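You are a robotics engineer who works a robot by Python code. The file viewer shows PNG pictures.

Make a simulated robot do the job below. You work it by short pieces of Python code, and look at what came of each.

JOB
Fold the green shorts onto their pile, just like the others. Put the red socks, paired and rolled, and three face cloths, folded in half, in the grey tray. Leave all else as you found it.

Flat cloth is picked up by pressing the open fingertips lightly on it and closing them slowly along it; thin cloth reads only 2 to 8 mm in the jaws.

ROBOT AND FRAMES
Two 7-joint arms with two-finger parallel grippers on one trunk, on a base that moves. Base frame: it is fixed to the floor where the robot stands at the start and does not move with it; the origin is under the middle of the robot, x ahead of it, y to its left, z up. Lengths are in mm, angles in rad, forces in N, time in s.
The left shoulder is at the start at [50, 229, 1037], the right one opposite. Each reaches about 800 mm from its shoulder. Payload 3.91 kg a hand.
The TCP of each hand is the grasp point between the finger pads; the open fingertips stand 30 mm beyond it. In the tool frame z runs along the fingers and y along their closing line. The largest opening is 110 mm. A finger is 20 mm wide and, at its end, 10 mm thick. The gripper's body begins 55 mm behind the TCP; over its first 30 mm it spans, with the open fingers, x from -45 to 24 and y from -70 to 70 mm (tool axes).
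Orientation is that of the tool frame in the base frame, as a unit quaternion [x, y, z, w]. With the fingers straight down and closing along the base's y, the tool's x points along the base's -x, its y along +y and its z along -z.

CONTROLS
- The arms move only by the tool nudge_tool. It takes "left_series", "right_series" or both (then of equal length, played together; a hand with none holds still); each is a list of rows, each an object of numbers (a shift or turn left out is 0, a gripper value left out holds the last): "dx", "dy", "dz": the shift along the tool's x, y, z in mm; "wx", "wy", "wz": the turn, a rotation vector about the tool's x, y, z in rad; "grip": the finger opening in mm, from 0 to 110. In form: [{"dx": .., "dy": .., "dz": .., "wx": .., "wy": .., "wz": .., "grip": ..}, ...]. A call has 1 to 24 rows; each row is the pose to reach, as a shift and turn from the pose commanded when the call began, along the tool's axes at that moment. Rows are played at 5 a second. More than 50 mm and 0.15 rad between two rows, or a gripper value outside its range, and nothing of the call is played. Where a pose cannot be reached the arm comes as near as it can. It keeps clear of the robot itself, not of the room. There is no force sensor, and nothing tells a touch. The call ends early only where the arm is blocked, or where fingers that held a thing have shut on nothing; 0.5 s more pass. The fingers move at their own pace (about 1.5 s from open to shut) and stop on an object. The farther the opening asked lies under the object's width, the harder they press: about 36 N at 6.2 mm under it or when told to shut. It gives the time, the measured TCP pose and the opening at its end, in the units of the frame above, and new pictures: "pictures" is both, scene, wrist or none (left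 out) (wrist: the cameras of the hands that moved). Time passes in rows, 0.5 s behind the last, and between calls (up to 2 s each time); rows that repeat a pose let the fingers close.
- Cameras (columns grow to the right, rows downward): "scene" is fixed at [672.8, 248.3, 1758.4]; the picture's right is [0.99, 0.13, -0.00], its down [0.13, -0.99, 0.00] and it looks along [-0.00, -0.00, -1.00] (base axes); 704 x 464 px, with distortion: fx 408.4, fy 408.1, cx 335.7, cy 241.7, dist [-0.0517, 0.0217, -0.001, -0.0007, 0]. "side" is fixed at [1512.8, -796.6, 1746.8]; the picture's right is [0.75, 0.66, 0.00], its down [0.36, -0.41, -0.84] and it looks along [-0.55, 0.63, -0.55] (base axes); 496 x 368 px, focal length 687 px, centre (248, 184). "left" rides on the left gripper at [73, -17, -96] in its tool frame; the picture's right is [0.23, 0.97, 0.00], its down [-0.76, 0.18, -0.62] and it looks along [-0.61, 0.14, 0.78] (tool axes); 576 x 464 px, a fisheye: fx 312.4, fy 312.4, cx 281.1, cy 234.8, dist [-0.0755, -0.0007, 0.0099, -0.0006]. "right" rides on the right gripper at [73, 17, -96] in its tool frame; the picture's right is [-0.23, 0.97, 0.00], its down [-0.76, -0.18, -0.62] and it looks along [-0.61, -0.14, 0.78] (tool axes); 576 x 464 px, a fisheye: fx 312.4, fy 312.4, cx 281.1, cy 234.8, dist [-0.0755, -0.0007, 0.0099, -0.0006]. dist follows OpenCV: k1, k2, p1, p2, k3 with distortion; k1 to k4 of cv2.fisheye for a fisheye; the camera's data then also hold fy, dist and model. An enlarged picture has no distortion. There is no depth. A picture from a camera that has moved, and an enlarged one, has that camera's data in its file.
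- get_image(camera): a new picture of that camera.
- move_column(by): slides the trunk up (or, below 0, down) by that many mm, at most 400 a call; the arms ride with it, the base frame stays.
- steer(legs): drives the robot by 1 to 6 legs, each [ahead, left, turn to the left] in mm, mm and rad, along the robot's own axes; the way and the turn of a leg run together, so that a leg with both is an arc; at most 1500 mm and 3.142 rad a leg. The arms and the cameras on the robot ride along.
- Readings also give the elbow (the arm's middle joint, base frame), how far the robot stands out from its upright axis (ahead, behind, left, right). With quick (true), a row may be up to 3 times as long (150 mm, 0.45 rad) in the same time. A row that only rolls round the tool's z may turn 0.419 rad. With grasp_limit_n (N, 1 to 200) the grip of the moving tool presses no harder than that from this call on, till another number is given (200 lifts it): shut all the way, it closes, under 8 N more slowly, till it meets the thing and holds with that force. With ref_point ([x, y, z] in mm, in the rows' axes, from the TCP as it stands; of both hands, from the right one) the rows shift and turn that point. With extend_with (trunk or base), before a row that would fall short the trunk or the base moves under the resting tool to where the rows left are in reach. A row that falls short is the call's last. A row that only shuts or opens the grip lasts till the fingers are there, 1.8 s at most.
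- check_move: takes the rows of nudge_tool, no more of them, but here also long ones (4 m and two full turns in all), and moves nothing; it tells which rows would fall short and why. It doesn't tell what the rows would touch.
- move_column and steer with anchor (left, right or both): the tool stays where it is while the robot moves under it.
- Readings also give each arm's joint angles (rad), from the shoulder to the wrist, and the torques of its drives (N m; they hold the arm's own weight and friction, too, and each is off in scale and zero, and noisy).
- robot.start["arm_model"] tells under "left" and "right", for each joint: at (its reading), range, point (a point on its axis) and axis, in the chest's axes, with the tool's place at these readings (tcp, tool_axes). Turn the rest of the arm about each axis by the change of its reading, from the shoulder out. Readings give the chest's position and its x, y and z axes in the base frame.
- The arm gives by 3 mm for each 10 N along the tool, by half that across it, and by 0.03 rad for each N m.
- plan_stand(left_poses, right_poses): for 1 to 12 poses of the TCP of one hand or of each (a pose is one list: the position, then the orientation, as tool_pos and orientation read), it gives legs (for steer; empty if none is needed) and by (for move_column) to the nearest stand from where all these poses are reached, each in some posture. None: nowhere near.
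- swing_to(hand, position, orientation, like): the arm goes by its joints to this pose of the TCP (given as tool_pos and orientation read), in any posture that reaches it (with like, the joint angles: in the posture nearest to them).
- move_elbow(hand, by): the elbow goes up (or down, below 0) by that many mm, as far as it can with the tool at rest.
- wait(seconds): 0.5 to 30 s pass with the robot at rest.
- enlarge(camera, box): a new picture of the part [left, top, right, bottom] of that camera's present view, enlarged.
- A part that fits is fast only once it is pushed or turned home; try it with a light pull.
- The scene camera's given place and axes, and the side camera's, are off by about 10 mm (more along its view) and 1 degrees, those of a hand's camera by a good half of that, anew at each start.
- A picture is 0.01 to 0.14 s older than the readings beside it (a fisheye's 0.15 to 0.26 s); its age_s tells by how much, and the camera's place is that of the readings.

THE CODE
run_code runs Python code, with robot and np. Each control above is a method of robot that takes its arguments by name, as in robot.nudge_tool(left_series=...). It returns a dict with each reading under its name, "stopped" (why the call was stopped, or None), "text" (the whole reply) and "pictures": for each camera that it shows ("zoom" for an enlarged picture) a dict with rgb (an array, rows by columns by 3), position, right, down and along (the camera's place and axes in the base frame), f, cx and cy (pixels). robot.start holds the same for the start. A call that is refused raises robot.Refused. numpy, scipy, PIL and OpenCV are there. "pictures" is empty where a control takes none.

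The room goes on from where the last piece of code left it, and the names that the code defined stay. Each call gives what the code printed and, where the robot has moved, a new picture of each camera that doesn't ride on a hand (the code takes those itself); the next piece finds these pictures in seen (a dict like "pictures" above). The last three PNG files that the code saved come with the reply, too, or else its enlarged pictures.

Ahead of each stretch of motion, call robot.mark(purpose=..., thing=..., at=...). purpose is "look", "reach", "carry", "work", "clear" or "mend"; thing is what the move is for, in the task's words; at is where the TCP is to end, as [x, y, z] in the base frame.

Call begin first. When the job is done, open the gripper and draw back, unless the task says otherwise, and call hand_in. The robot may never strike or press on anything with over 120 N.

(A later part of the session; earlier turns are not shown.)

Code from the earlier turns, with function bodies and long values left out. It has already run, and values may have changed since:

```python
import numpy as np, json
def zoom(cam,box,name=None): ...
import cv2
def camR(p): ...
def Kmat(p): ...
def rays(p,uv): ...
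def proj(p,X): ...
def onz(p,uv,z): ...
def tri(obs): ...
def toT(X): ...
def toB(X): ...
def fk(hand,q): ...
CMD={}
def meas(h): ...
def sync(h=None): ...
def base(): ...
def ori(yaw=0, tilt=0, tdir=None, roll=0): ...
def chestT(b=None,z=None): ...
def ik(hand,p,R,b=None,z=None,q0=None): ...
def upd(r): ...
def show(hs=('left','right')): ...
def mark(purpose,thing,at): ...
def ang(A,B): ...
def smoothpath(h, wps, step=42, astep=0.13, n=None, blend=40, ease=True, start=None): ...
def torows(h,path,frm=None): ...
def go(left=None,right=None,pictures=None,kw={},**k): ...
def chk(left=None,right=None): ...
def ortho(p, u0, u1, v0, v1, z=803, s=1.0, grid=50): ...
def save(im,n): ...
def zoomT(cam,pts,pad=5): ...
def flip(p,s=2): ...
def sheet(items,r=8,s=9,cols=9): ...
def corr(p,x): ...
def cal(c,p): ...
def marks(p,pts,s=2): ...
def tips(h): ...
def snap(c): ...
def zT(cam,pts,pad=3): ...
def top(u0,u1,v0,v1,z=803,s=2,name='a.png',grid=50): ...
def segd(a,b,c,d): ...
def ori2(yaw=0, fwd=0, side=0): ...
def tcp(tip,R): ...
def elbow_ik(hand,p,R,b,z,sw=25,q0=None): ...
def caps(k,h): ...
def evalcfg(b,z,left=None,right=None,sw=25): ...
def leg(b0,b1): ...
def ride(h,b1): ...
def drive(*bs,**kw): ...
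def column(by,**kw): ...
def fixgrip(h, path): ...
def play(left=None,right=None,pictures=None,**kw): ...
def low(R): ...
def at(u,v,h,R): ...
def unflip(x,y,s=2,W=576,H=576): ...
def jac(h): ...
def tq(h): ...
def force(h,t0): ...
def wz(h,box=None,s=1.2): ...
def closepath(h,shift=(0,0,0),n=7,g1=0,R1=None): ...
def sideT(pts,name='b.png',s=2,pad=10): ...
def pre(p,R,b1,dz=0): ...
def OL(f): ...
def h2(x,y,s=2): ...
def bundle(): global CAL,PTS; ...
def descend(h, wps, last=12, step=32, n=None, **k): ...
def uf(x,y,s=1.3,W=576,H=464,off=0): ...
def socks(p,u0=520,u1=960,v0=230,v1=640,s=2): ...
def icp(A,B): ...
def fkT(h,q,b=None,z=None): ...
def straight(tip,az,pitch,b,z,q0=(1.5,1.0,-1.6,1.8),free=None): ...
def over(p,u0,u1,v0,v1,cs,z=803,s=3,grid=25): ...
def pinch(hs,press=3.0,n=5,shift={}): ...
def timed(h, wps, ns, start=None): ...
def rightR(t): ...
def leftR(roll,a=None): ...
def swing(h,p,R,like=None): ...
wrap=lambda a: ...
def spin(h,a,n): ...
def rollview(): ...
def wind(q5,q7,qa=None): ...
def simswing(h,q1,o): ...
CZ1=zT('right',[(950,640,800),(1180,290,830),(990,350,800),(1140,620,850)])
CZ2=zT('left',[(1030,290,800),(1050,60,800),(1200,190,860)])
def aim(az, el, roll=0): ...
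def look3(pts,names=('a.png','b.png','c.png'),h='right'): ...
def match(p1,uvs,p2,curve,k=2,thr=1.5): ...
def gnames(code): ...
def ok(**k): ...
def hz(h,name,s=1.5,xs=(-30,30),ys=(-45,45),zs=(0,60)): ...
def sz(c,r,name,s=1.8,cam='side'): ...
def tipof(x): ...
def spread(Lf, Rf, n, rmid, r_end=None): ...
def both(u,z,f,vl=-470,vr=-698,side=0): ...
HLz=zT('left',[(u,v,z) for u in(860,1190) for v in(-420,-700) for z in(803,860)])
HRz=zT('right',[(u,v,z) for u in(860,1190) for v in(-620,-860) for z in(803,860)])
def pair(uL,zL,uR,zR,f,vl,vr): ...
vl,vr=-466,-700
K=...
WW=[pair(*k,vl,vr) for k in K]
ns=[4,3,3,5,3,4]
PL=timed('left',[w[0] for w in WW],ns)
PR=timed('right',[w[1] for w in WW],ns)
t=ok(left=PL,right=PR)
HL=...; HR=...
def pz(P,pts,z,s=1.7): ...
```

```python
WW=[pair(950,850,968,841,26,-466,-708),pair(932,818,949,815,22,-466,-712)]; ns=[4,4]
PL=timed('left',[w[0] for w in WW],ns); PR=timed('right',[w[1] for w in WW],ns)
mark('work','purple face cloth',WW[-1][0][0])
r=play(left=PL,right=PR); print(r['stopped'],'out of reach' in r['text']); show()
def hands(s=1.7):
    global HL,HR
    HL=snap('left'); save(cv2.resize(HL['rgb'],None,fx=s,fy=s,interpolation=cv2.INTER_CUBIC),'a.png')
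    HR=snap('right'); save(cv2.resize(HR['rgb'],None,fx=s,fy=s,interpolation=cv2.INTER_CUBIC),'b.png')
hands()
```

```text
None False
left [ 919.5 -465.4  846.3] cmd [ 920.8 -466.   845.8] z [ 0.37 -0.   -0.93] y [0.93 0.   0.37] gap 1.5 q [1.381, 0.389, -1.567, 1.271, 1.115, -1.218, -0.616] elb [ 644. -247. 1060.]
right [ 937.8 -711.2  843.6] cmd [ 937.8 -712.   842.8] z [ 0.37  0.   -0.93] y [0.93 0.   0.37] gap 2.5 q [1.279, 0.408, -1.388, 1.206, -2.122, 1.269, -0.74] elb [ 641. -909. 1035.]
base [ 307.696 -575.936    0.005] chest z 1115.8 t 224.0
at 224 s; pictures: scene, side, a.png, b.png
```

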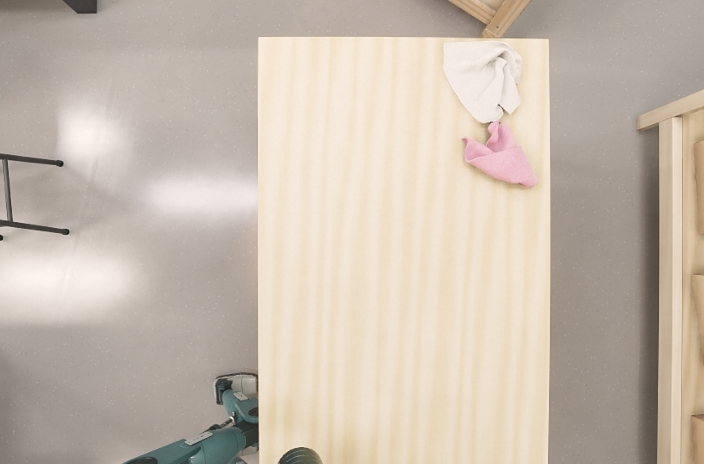

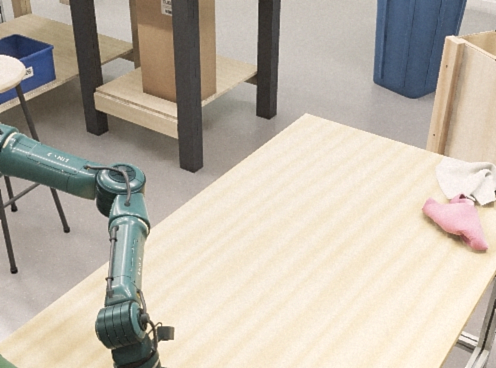

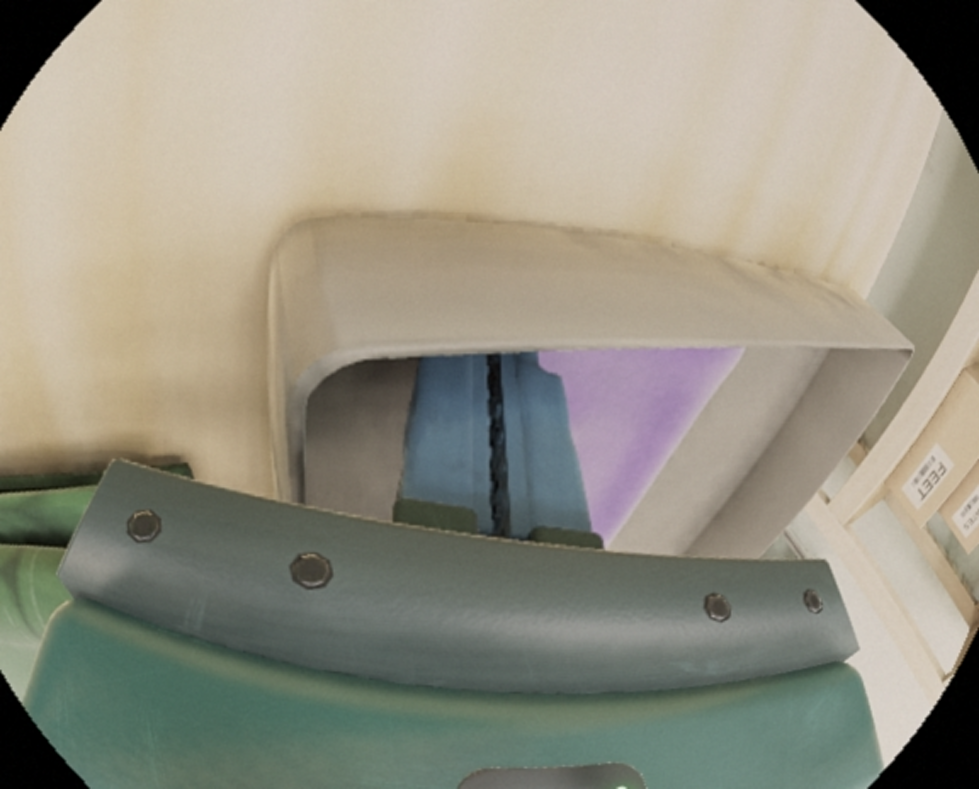

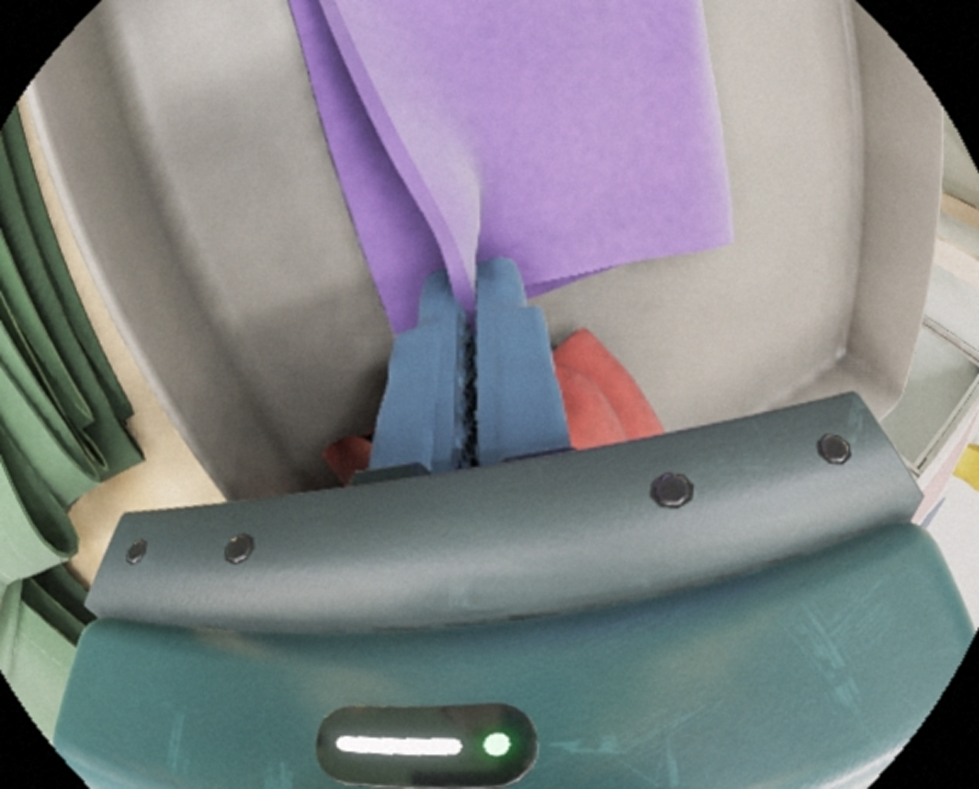

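```python
def release(up=(-5,0,140),g1=22,g2=40,back=8):
    ps={}
    for h in('left','right'):
        p,Rx=CMD[h]; z=Rx[:,2]
        a=[(p+[-2,0,1],Rx,13),(p+[-4,0,2],Rx,g1),(p+[-back+1,0,4],Rx,None)]
        b=timed(h,[(p+[-back-8,0,36],Rx,g1),(p+up,Rx,g2)],[3,4],start=(a[-1][0],Rx,g1))
        ps[h]=a+b
    mark('clear','face cloth',ps['left'][-1][0])
    r=play(**ps); print(r['stopped'],'out of reach' in r['text']); return r
r=release(); show(); hands()
```

```text
None False
left [ 915.5 -464.9  986.2] cmd [ 915.8 -466.   985.8] z [ 0.38 -0.   -0.93] y [ 0.93 -0.    0.38] gap 40.0 q [1.607, 0.414, -1.48, 1.335, 1.276, -1.447, -0.653] elb [ 647. -240. 1129.]
right [ 932.1 -710.5  982.7] cmd [ 932.8 -712.   982.8] z [ 0.38 -0.   -0.93] y [0.93 0.   0.38] gap 40.2 q [1.485, 0.426, -1.288, 1.285, -2.004, 1.527, -0.757] elb [ 650. -915. 1098.]
base [ 307.696 -575.936    0.005] chest z 1116.7 t 226.5
at 227 s; pictures: scene, side, a.png, b.png
```

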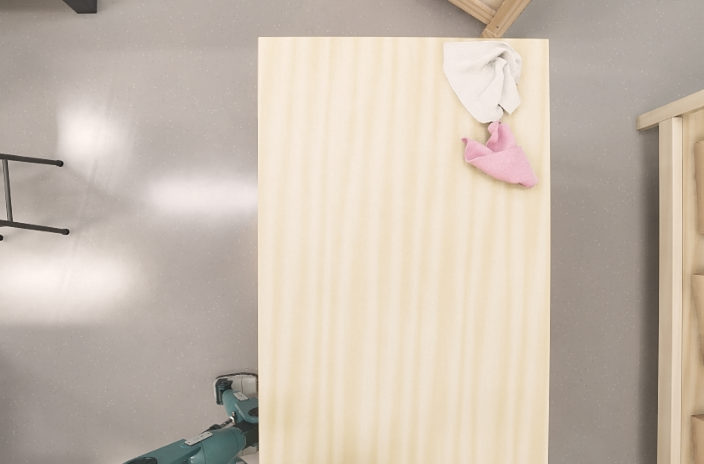

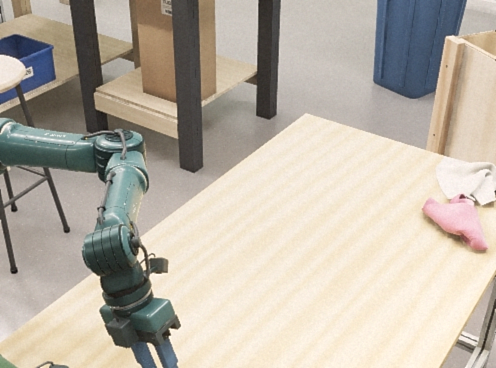

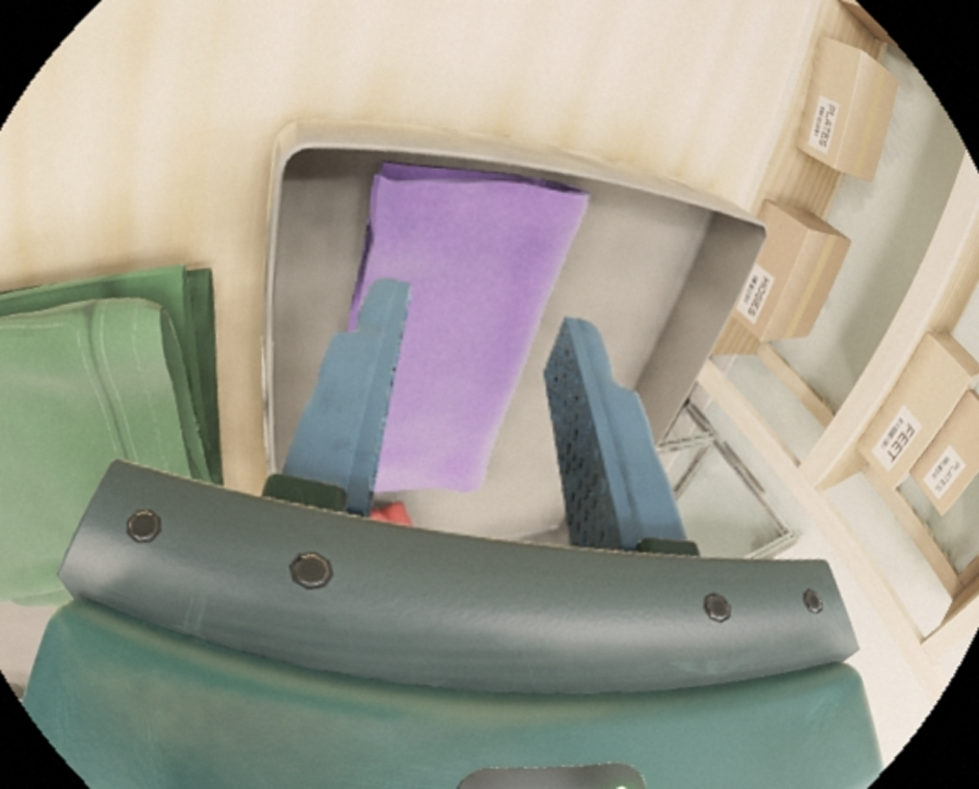

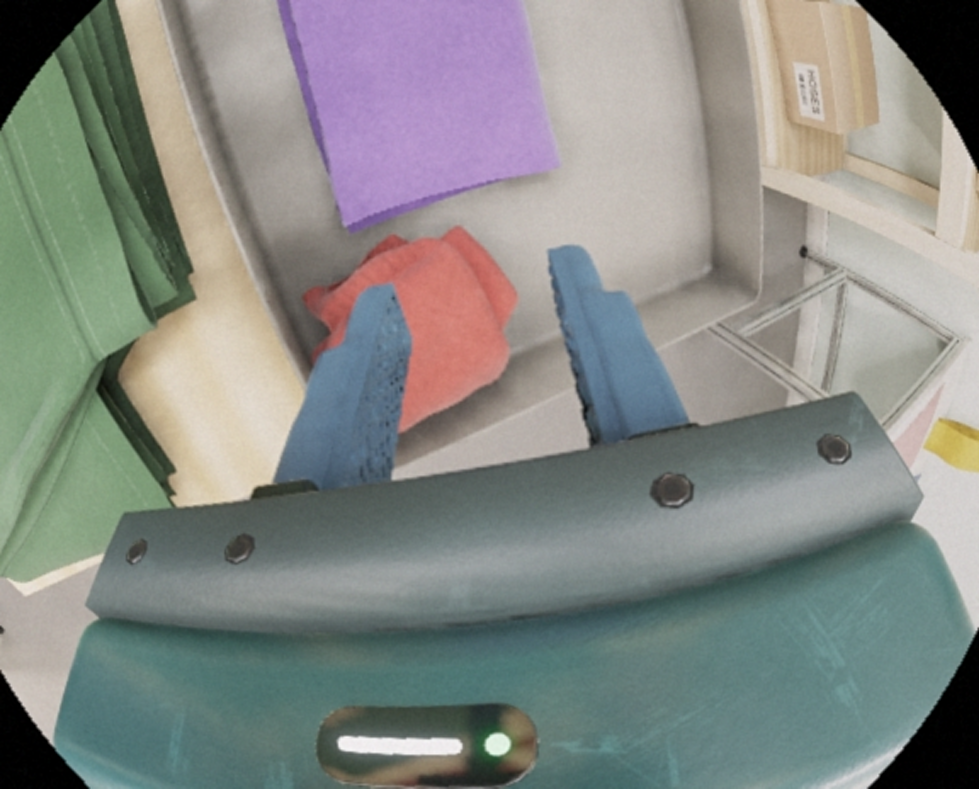

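```python
def trayview(z=812,name='a.png'):
    a=zT('left',[(u,v,z) for u in(900,1100) for v in(-440,-620)]); b=zT('right',[(u,v,z) for u in(900,1100) for v in(-620,-760)])
    save(np.hstack([ortho(a,880,1120,-640,-430,z,2.2),ortho(b,880,1120,-850,-600,z,2.2)]),name); return a,b
_=trayview()
TP=top(940,1210,270,660,z=815,s=2.8,name='b.png')
SP=sz((1080,400,815),[90,110,20],'c.png',s=2.2)
```

```text
at 227 s; pictures: a.png, b.png, c.png
```

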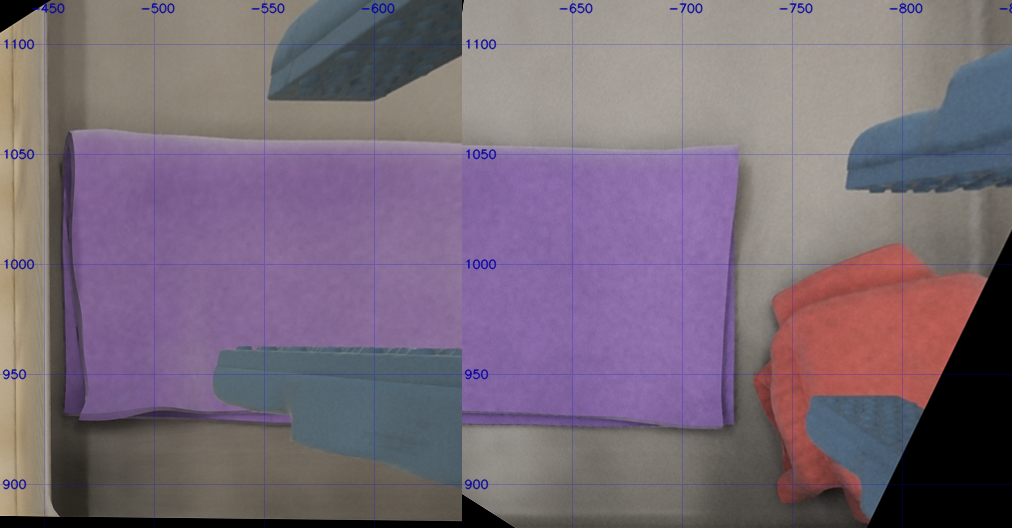

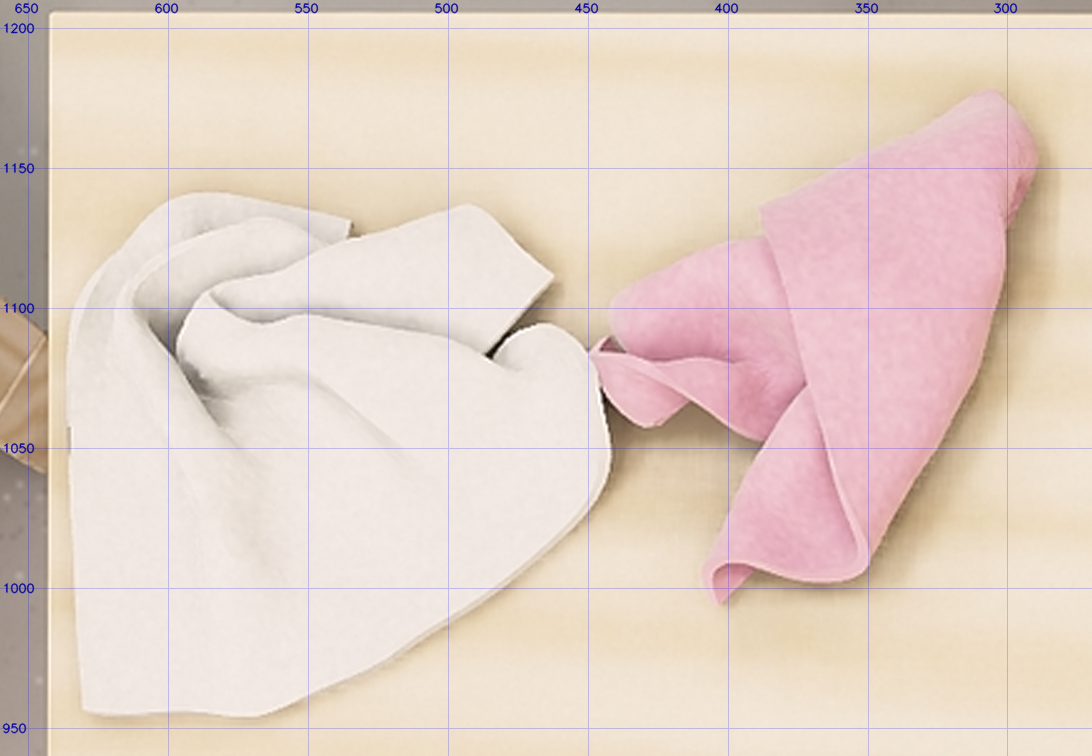

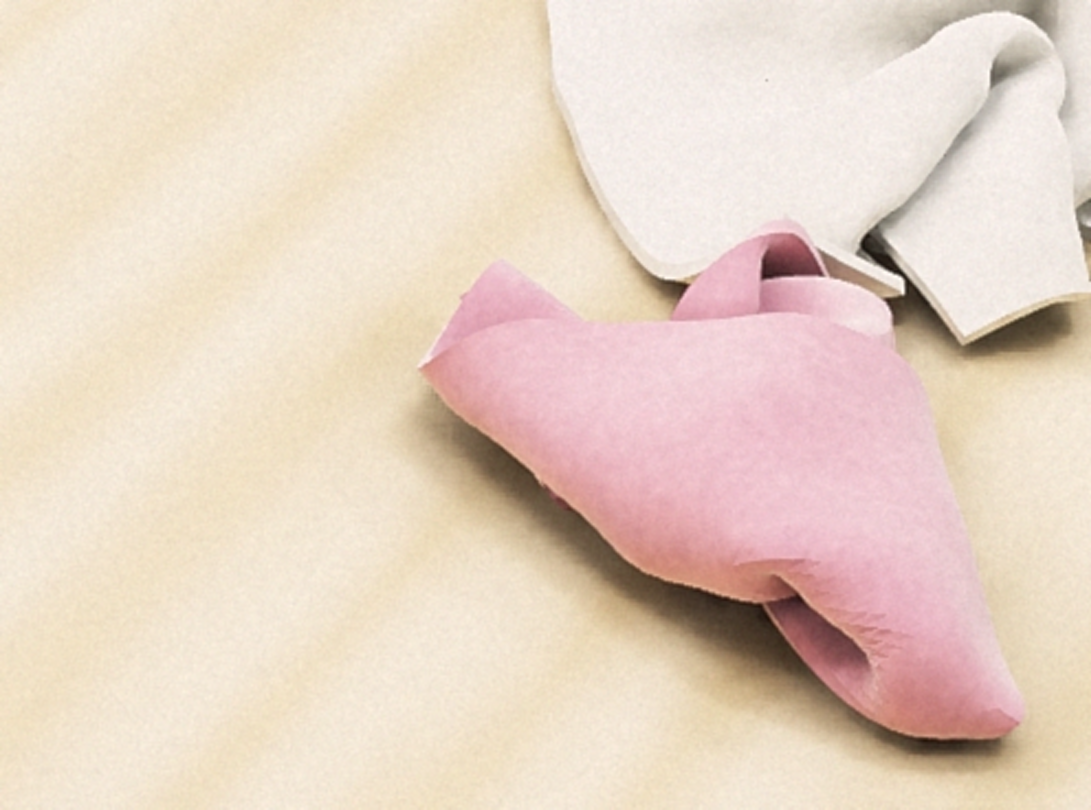

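```python
TP=top(980,1160,330,470,z=820,s=5,name='a.png',grid=20)
save(cv2.resize(CZ1['rgb'],None,fx=1.7,fy=1.7,interpolation=cv2.INTER_CUBIC),'b.png')
save(cv2.resize(CZ2['rgb'],None,fx=1.7,fy=1.7,interpolation=cv2.INTER_CUBIC),'c.png')
print(toT(CZ1['position']),toT(CZ2['position']))
```

```text
[ 787.697  137.901 1116.033] [ 533.038  506.591 1104.262]
at 227 s; pictures: a.png, b.png, c.png
```

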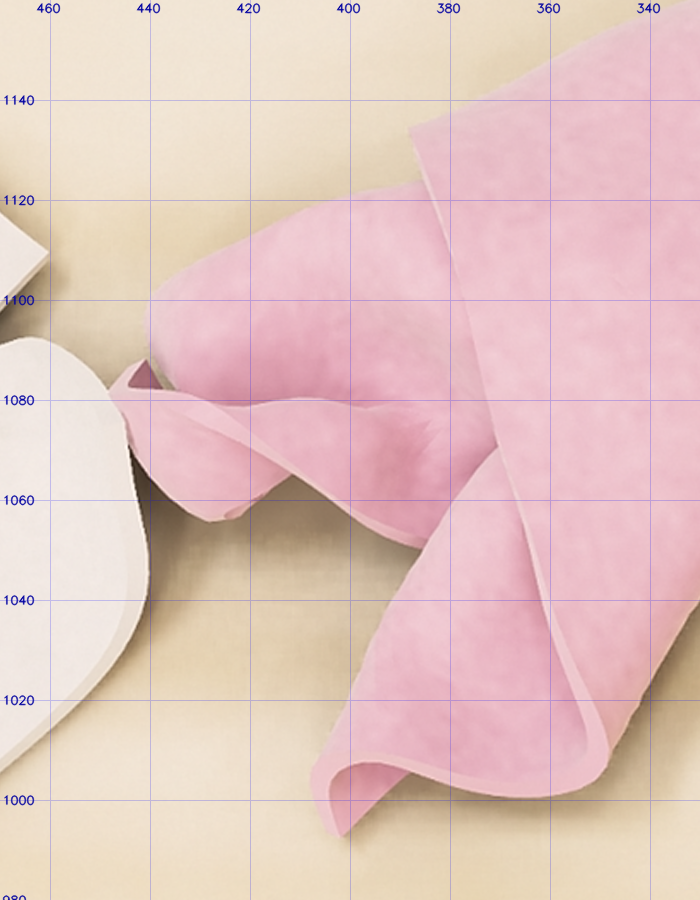

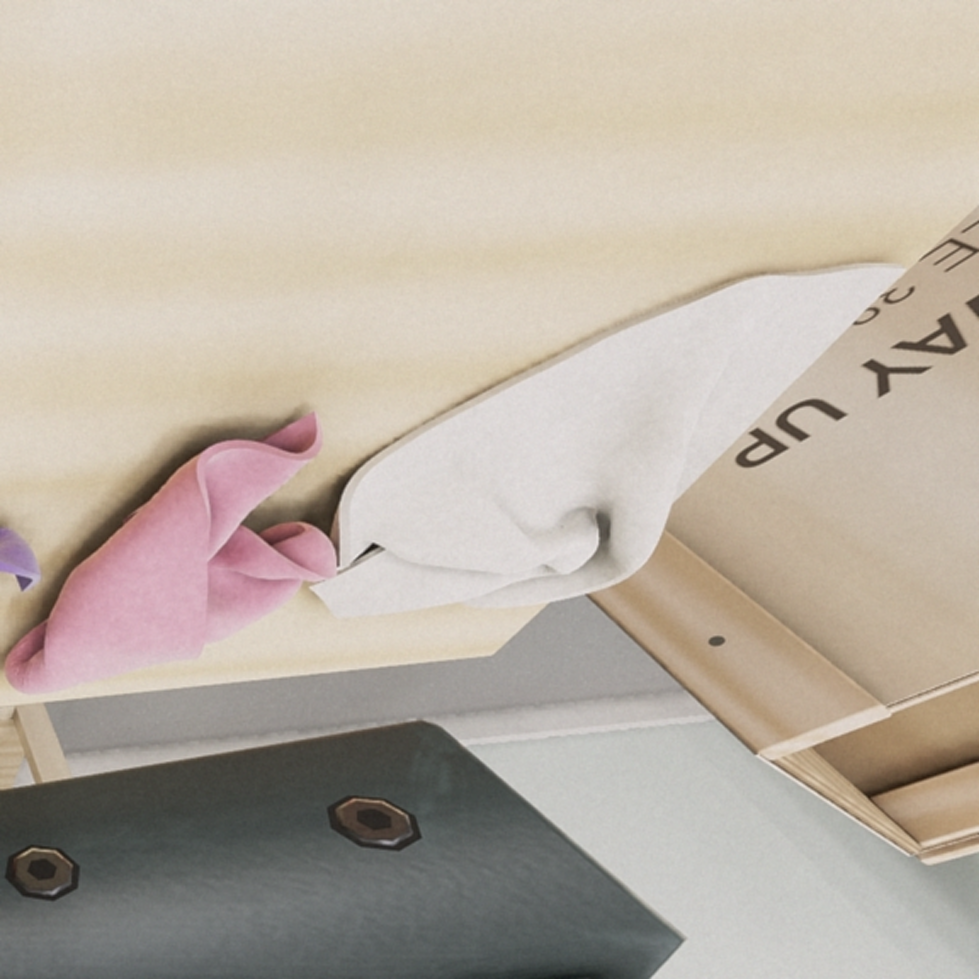

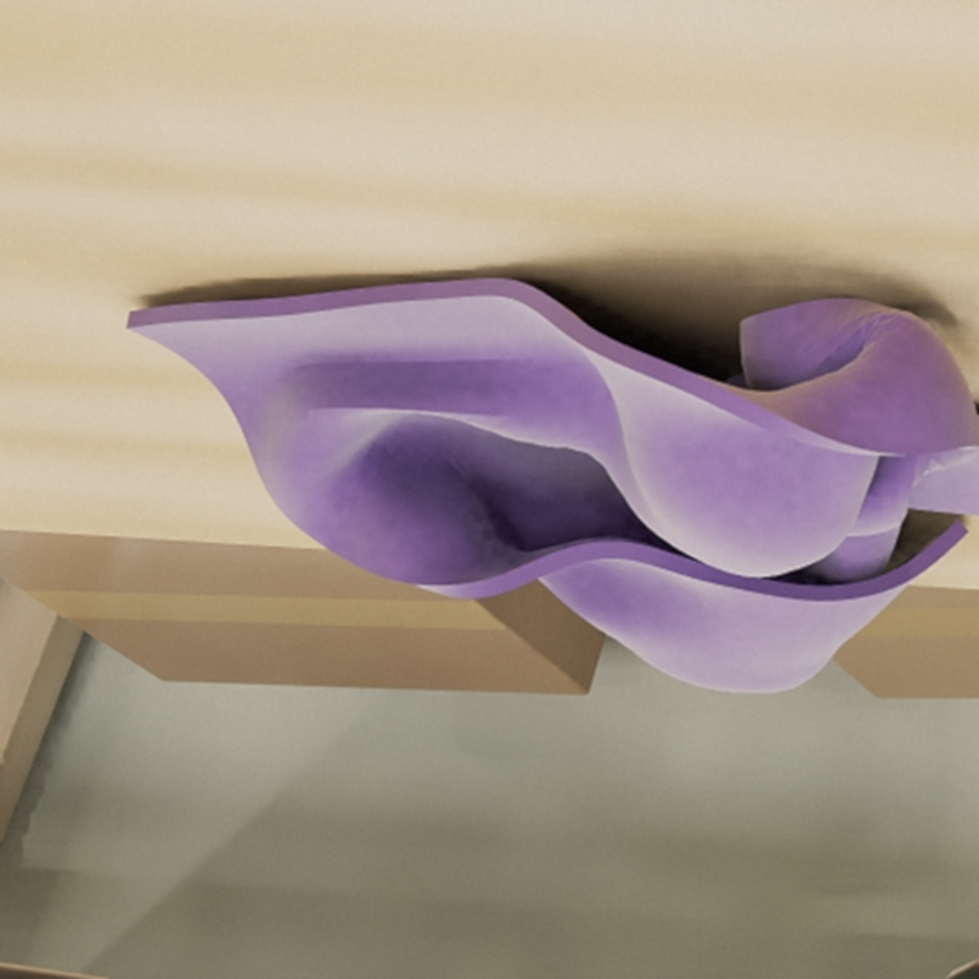

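```python
TPz=sz((1005,385,815),[30,45,15],'a.png',s=1.3,cam='scene')
crop=CZ1['rgb'][225:300,100:205]; save(cv2.resize(crop,None,fx=9,fy=9,interpolation=cv2.INTER_CUBIC),'b.png')
SPz=sz((1005,385,815),[30,40,15],'c.png',s=1.6)
```

```text
at 227 s; pictures: a.png, b.png, c.png
```

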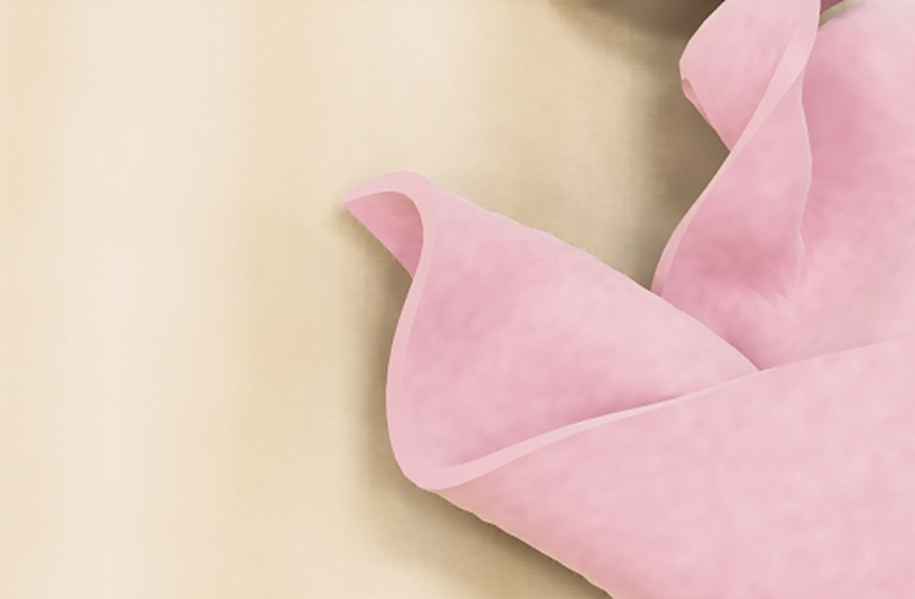

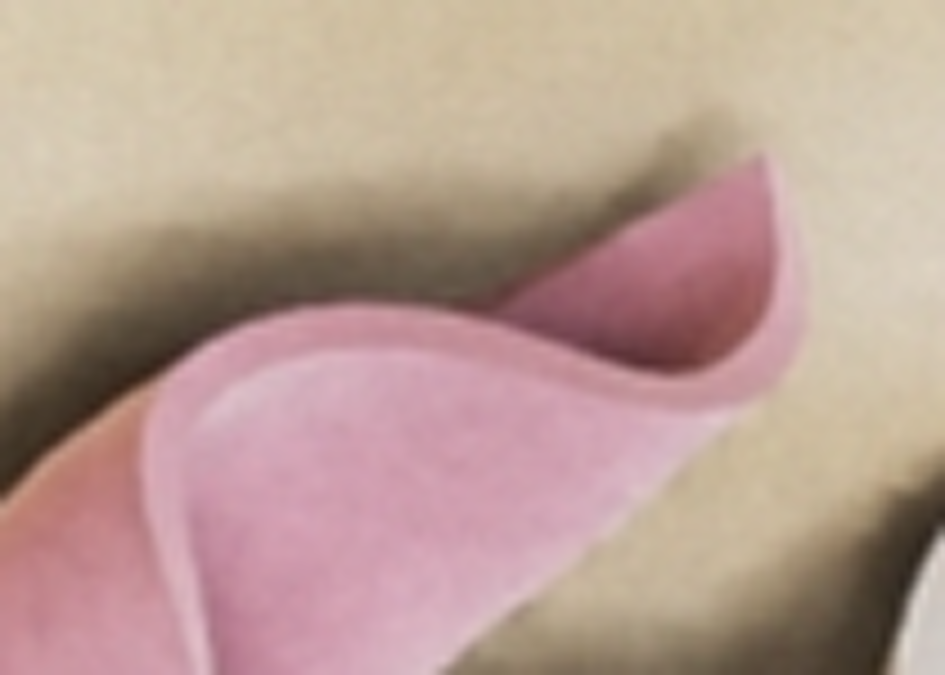

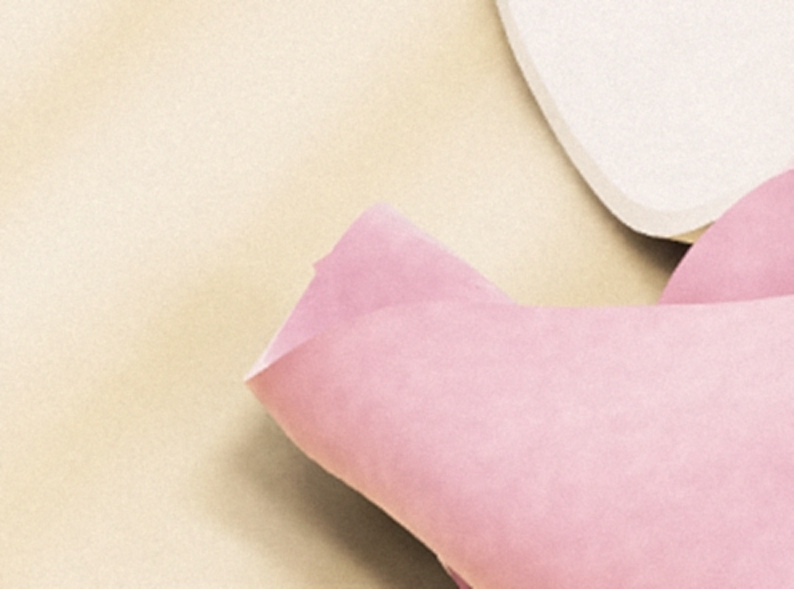

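```python
cz=lambda x,y:(100+(x+.5)/9-.5,225+(y+.5)/9-.5)
X,e=tri([(TPz,(344/1.3,206/1.3)),(CZ1,cz(762,155))]); print(toT(X),e)
X,e=tri([(TPz,(344/1.3,206/1.3)),(SPz,(313/1.6,265/1.6))]); print(toT(X),e)
cur=[cz(*q) for q in[(765,155),(788,230),(790,310),(755,372),(690,392),(600,372),(480,338),(360,322),(260,340),(185,395),(165,460),(178,560),(200,670)]]
m=match(TPz,np.array([(346,202),(372,186),(400,181),(422,196),(429,235),(415,290),(396,370),(400,440),(432,477),(500,455),(600,422)])/1.3,CZ1,cur)
print('lower'); m=match(TPz,np.array([(360,222),(385,247),(410,274)])/1.3,CZ1,[cz(762,155),cz(630,220),cz(490,310),cz(400,360)],k=1)
```

```text
[996.598 405.457 805.219] [0.9, 0.9]
[998.166 405.589 803.647] [0.3, 0.3]
[266. 155.] [996. 404. 812.] [0.0, 0.0]
[286. 143.] [1000.  407.  812.] [0.1, 0.1]
[308. 139.] [1004.  407.  817.] [0.1, 0.1]
[325. 151.] [1007.  403.  821.] [0.0, 0.0]
[330. 181.] [1010.  397.  817.] [0.0, 0.0]
[319. 223.] [1010.  388.  809.] [0.0, 0.0]
[305. 285.] [1006.  373.  808.] [0.0, 0.0]
[308. 338.] [1006.  359.  813.] [0.1, 0.1]
[332. 367.] [1007.  349.  826.] [0.1, 0.1]
[385. 350.] [1017.  352.  835.] [0.1, 0.1]
[462. 325.] [1037.  363.  821.] [4.1, 4.1]
lower
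[277. 171.] [1002.  403.  802.] [0.0, 0.0]
[296. 190.] [1007.  398.  800.] [0.1, 0.1]
[315. 211.] [1012.  393.  800.] [0.0, 0.0]
at 227 s; pictures: none, as the robot has not moved
```

```python
bP=np.array([305,200,-0.3])
RP=ori2(-25,12,-4); tipP=np.array([1003,412,803.5])
evalcfg(bP,1117,left=(tcp(tipP,RP),RP))
mark('reach','pink face cloth',tcp(tipP,RP))
r=drive(bP); print(r['stopped']); show()
```

```text
[305.  200.   -0.3] 1117 l: L546 e0 body288 q[ 1.6  0.8 -2.1  1.1  1.8 -1.   0.1] 
None
left [915.1 133.3 986.1] cmd [915.1 133.3 986.1] z [ 0.36 -0.11 -0.93] y [ 0.89 -0.27  0.37] gap 40.0 q [1.606, 0.412, -1.48, 1.335, 1.274, -1.445, -0.651] elb [ 722.  425. 1129.]
right [ 860.6 -106.6  982.9] cmd [ 860.6 -106.6  982.9] z [ 0.36 -0.11 -0.93] y [ 0.89 -0.26  0.38] gap 40.2 q [1.487, 0.428, -1.288, 1.288, -2.005, 1.525, -0.756] elb [ 531. -221. 1098.]
base [303.167 200.173  -0.285] chest z 1116.9 t 233.5
at 234 s; pictures: scene, side
```

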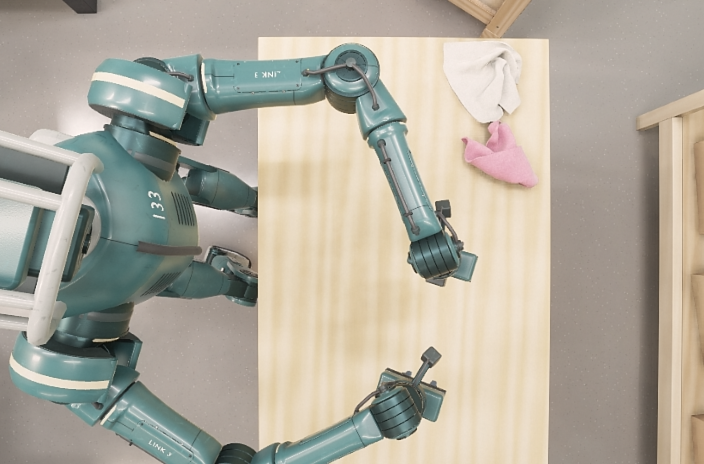

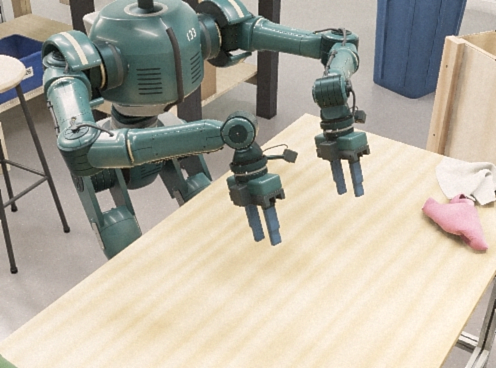

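```python
RP=aim(-25,78,180); print(RP.round(2))
pP=tcp((984,420,840),RP)
W=[(tcp((950,330,915),ori2(-50,15,-5)),ori2(-50,15,-5),28),(pP,RP,22)]
t=ok(left=W); print(t)
r=go(left=W,step=40,astep=.14); print(r['stopped'],'out of reach' in r['text']); show(['left'])
LZ=zT('left',[(u,v,z) for u in(975,1030) for v in(375,440) for z in(800,845)]); save(flip(LZ,1.6),'a.png')
```

```text
[[-0.89  0.42  0.19]
 [ 0.41  0.91 -0.09]
 [-0.21 -0.   -0.98]]
every row is in reach
None False
left [977.9 422.3 868.6] cmd [978.3 422.6 869.3] z [ 0.19 -0.09 -0.98] y [ 0.42  0.91 -0.  ] gap 22.0 q [1.346, 0.904, -1.389, 1.147, 1.429, -1.307, 0.086] elb [ 672.  570. 1073.]
base [303.143 199.974  -0.285] chest z 1116.5 t 236.5
at 237 s; pictures: scene, side, a.png
```

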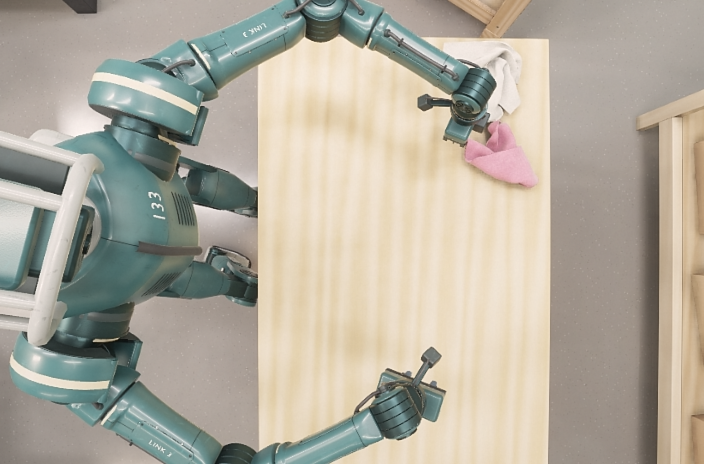

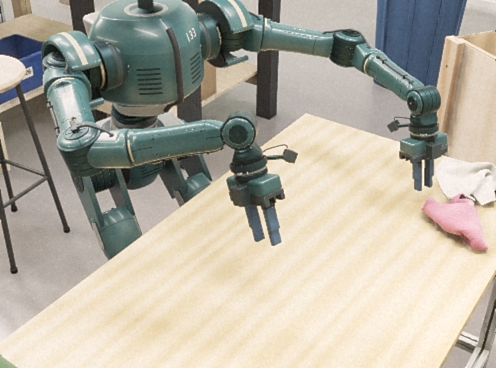

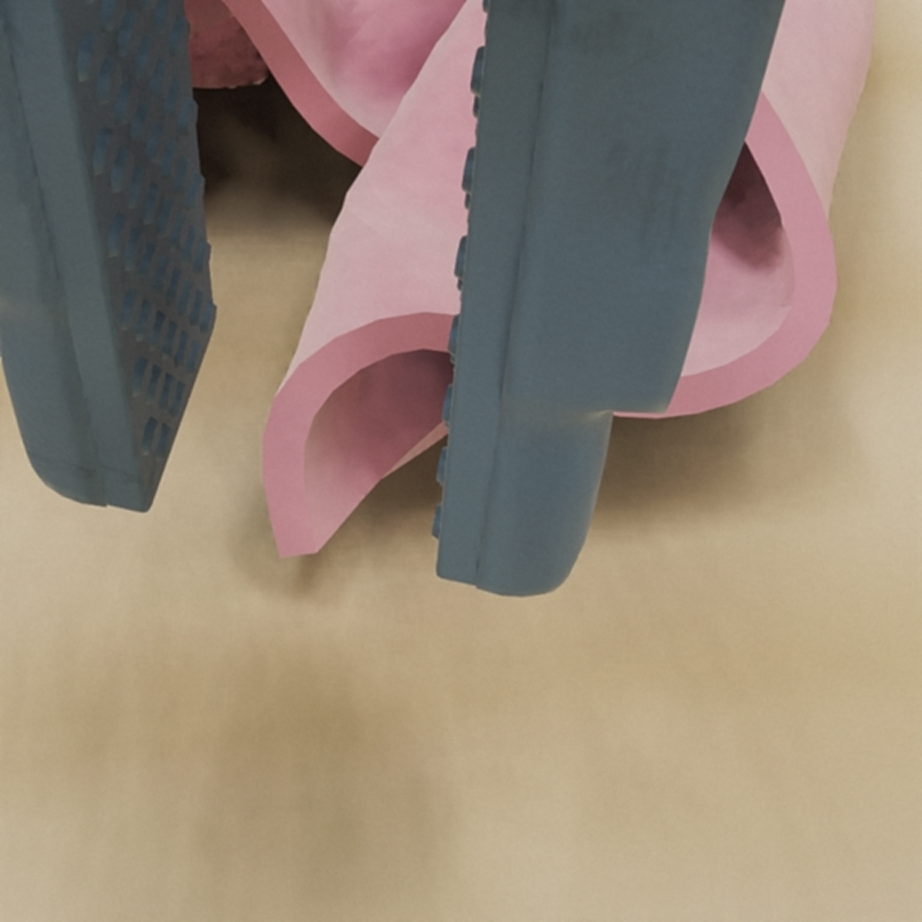

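```python
for q,z in[((298,555),804),((298,555),807),((298,555),810),((283,470),814),((300,395),820),((400,335),822),((440,332),819),((385,475),803)]:
    print(q,z,toT(onz(LZ,unflip(*q,s=1.6),z))[0].round(1))
X,e=tri([(LZ,unflip(315,553,s=1.6)),(TPz,(344/1.3,206/1.3))]); print(toT(X),e)
# where the told fingertips fall in the scene and side pictures
tp=tips('left'); P1=sz(tp.mean(0),25,'a.png',s=1.5); save(marks(P1,tp,1.5),'a.png'); save(marks(LZ,tp,1.6)[::-1,::-1],'b.png')
```

```text
(298, 555) 804 [1000.4  416.6  804. ]
(298, 555) 807 [998.  417.1 807. ]
(298, 555) 810 [995.7 417.7 810. ]
(283, 470) 814 [1003.4  417.9  814. ]
(300, 395) 820 [1007.7  415.6  820. ]
(400, 335) 822 [1012.7  404.2  822. ]
(440, 332) 819 [1015.5  398.9  819. ]
(385, 475) 803 [1010.4  404.9  803. ]
[1003.566  410.616  795.111] [4.0, 4.0]
at 237 s; pictures: a.png, b.png
```

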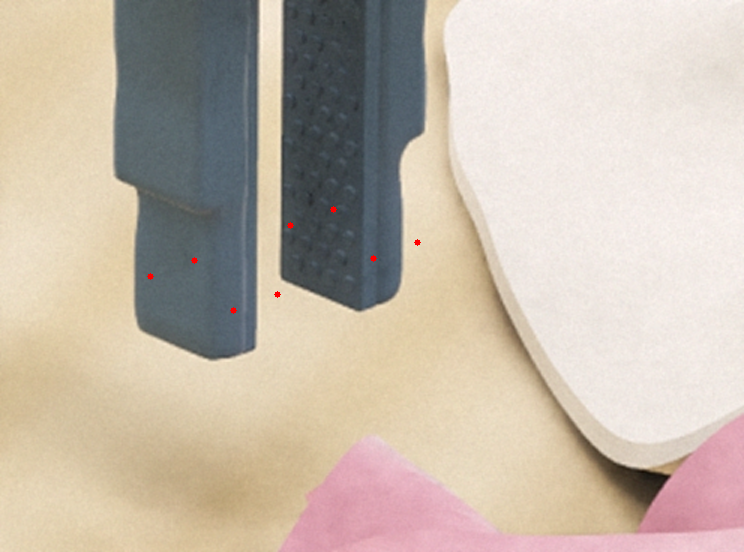

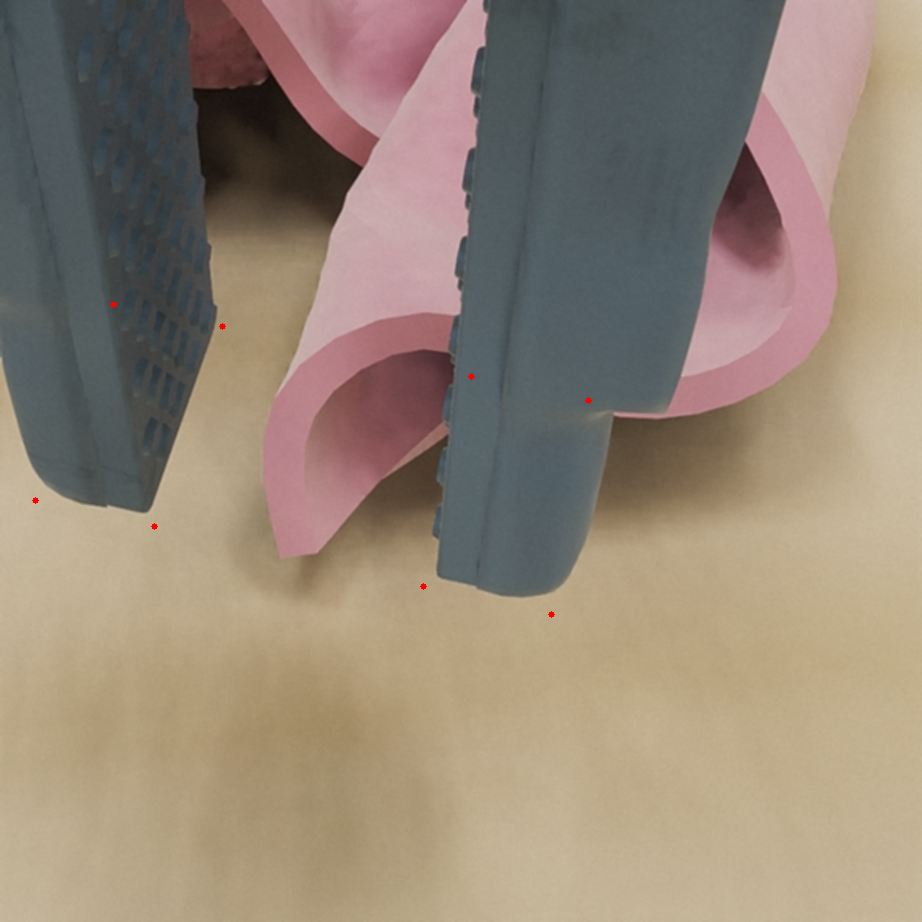

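```python
gP=at(1004.3,414,3.2,RP)
r=go(left=[(tcp((995,418.5,813),RP),RP,22),(gP,RP,22)],step=14,blend=6); print(r['stopped']); show(['left'])
LZ=hz('left','a.png',xs=(-20,20),ys=(-28,28),zs=(5,35)); save(flip(LZ,1.5),'a.png')
```

```text
None
left [997.9 415.5 833.2] cmd [998.6 416.6 833.9] z [ 0.19 -0.09 -0.98] y [ 0.42  0.91 -0.  ] gap 22.0 q [1.297, 0.798, -1.386, 0.965, 1.424, -1.244, 0.005] elb [ 685.  543. 1058.]
base [303.243 199.962  -0.285] chest z 1116.5 t 237.9
at 238 s; pictures: scene, side, a.png
```

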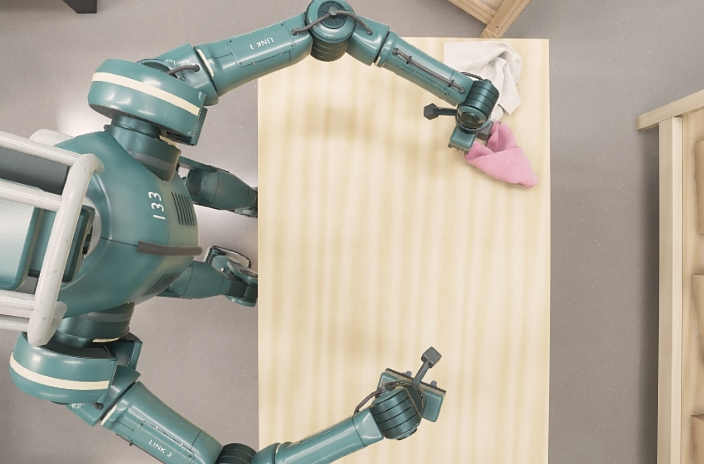

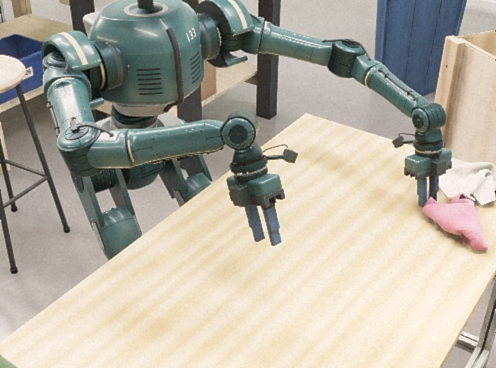

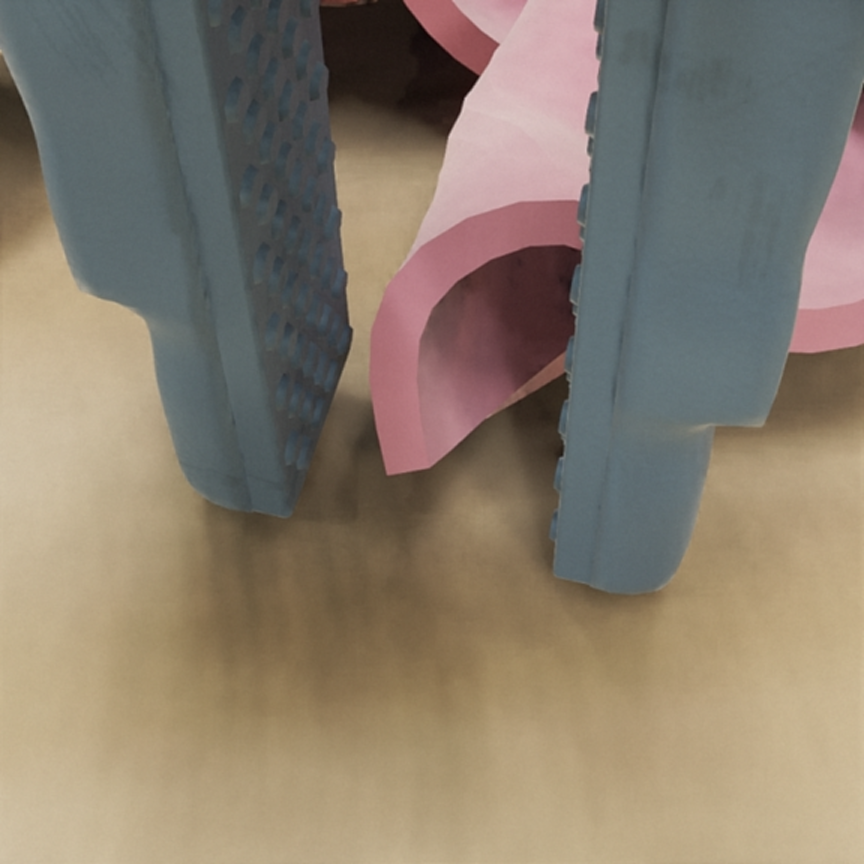

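```python
p,Rx=CMD['left']; y=Rx[:,1]
r=play(left=[(p+1.5*y,Rx,13),(p+2*y,Rx,0),(p+2*y,Rx,None)]); print(r['stopped']); show(['left'])
LZ=hz('left','a.png',xs=(-20,20),ys=(-28,28),zs=(5,35)); save(flip(LZ,1.5),'a.png')
```

```text
None
left [999.6 417.9 833.4] cmd [999.5 418.4 833.9] z [ 0.19 -0.09 -0.98] y [ 0.42  0.91 -0.  ] gap 2.5 q [1.297, 0.796, -1.384, 0.953, 1.426, -1.244, -0.005] elb [ 686.  542. 1058.]
base [303.243 199.962  -0.285] chest z 1116.5 t 238.7
at 239 s; pictures: scene, side, a.png
```

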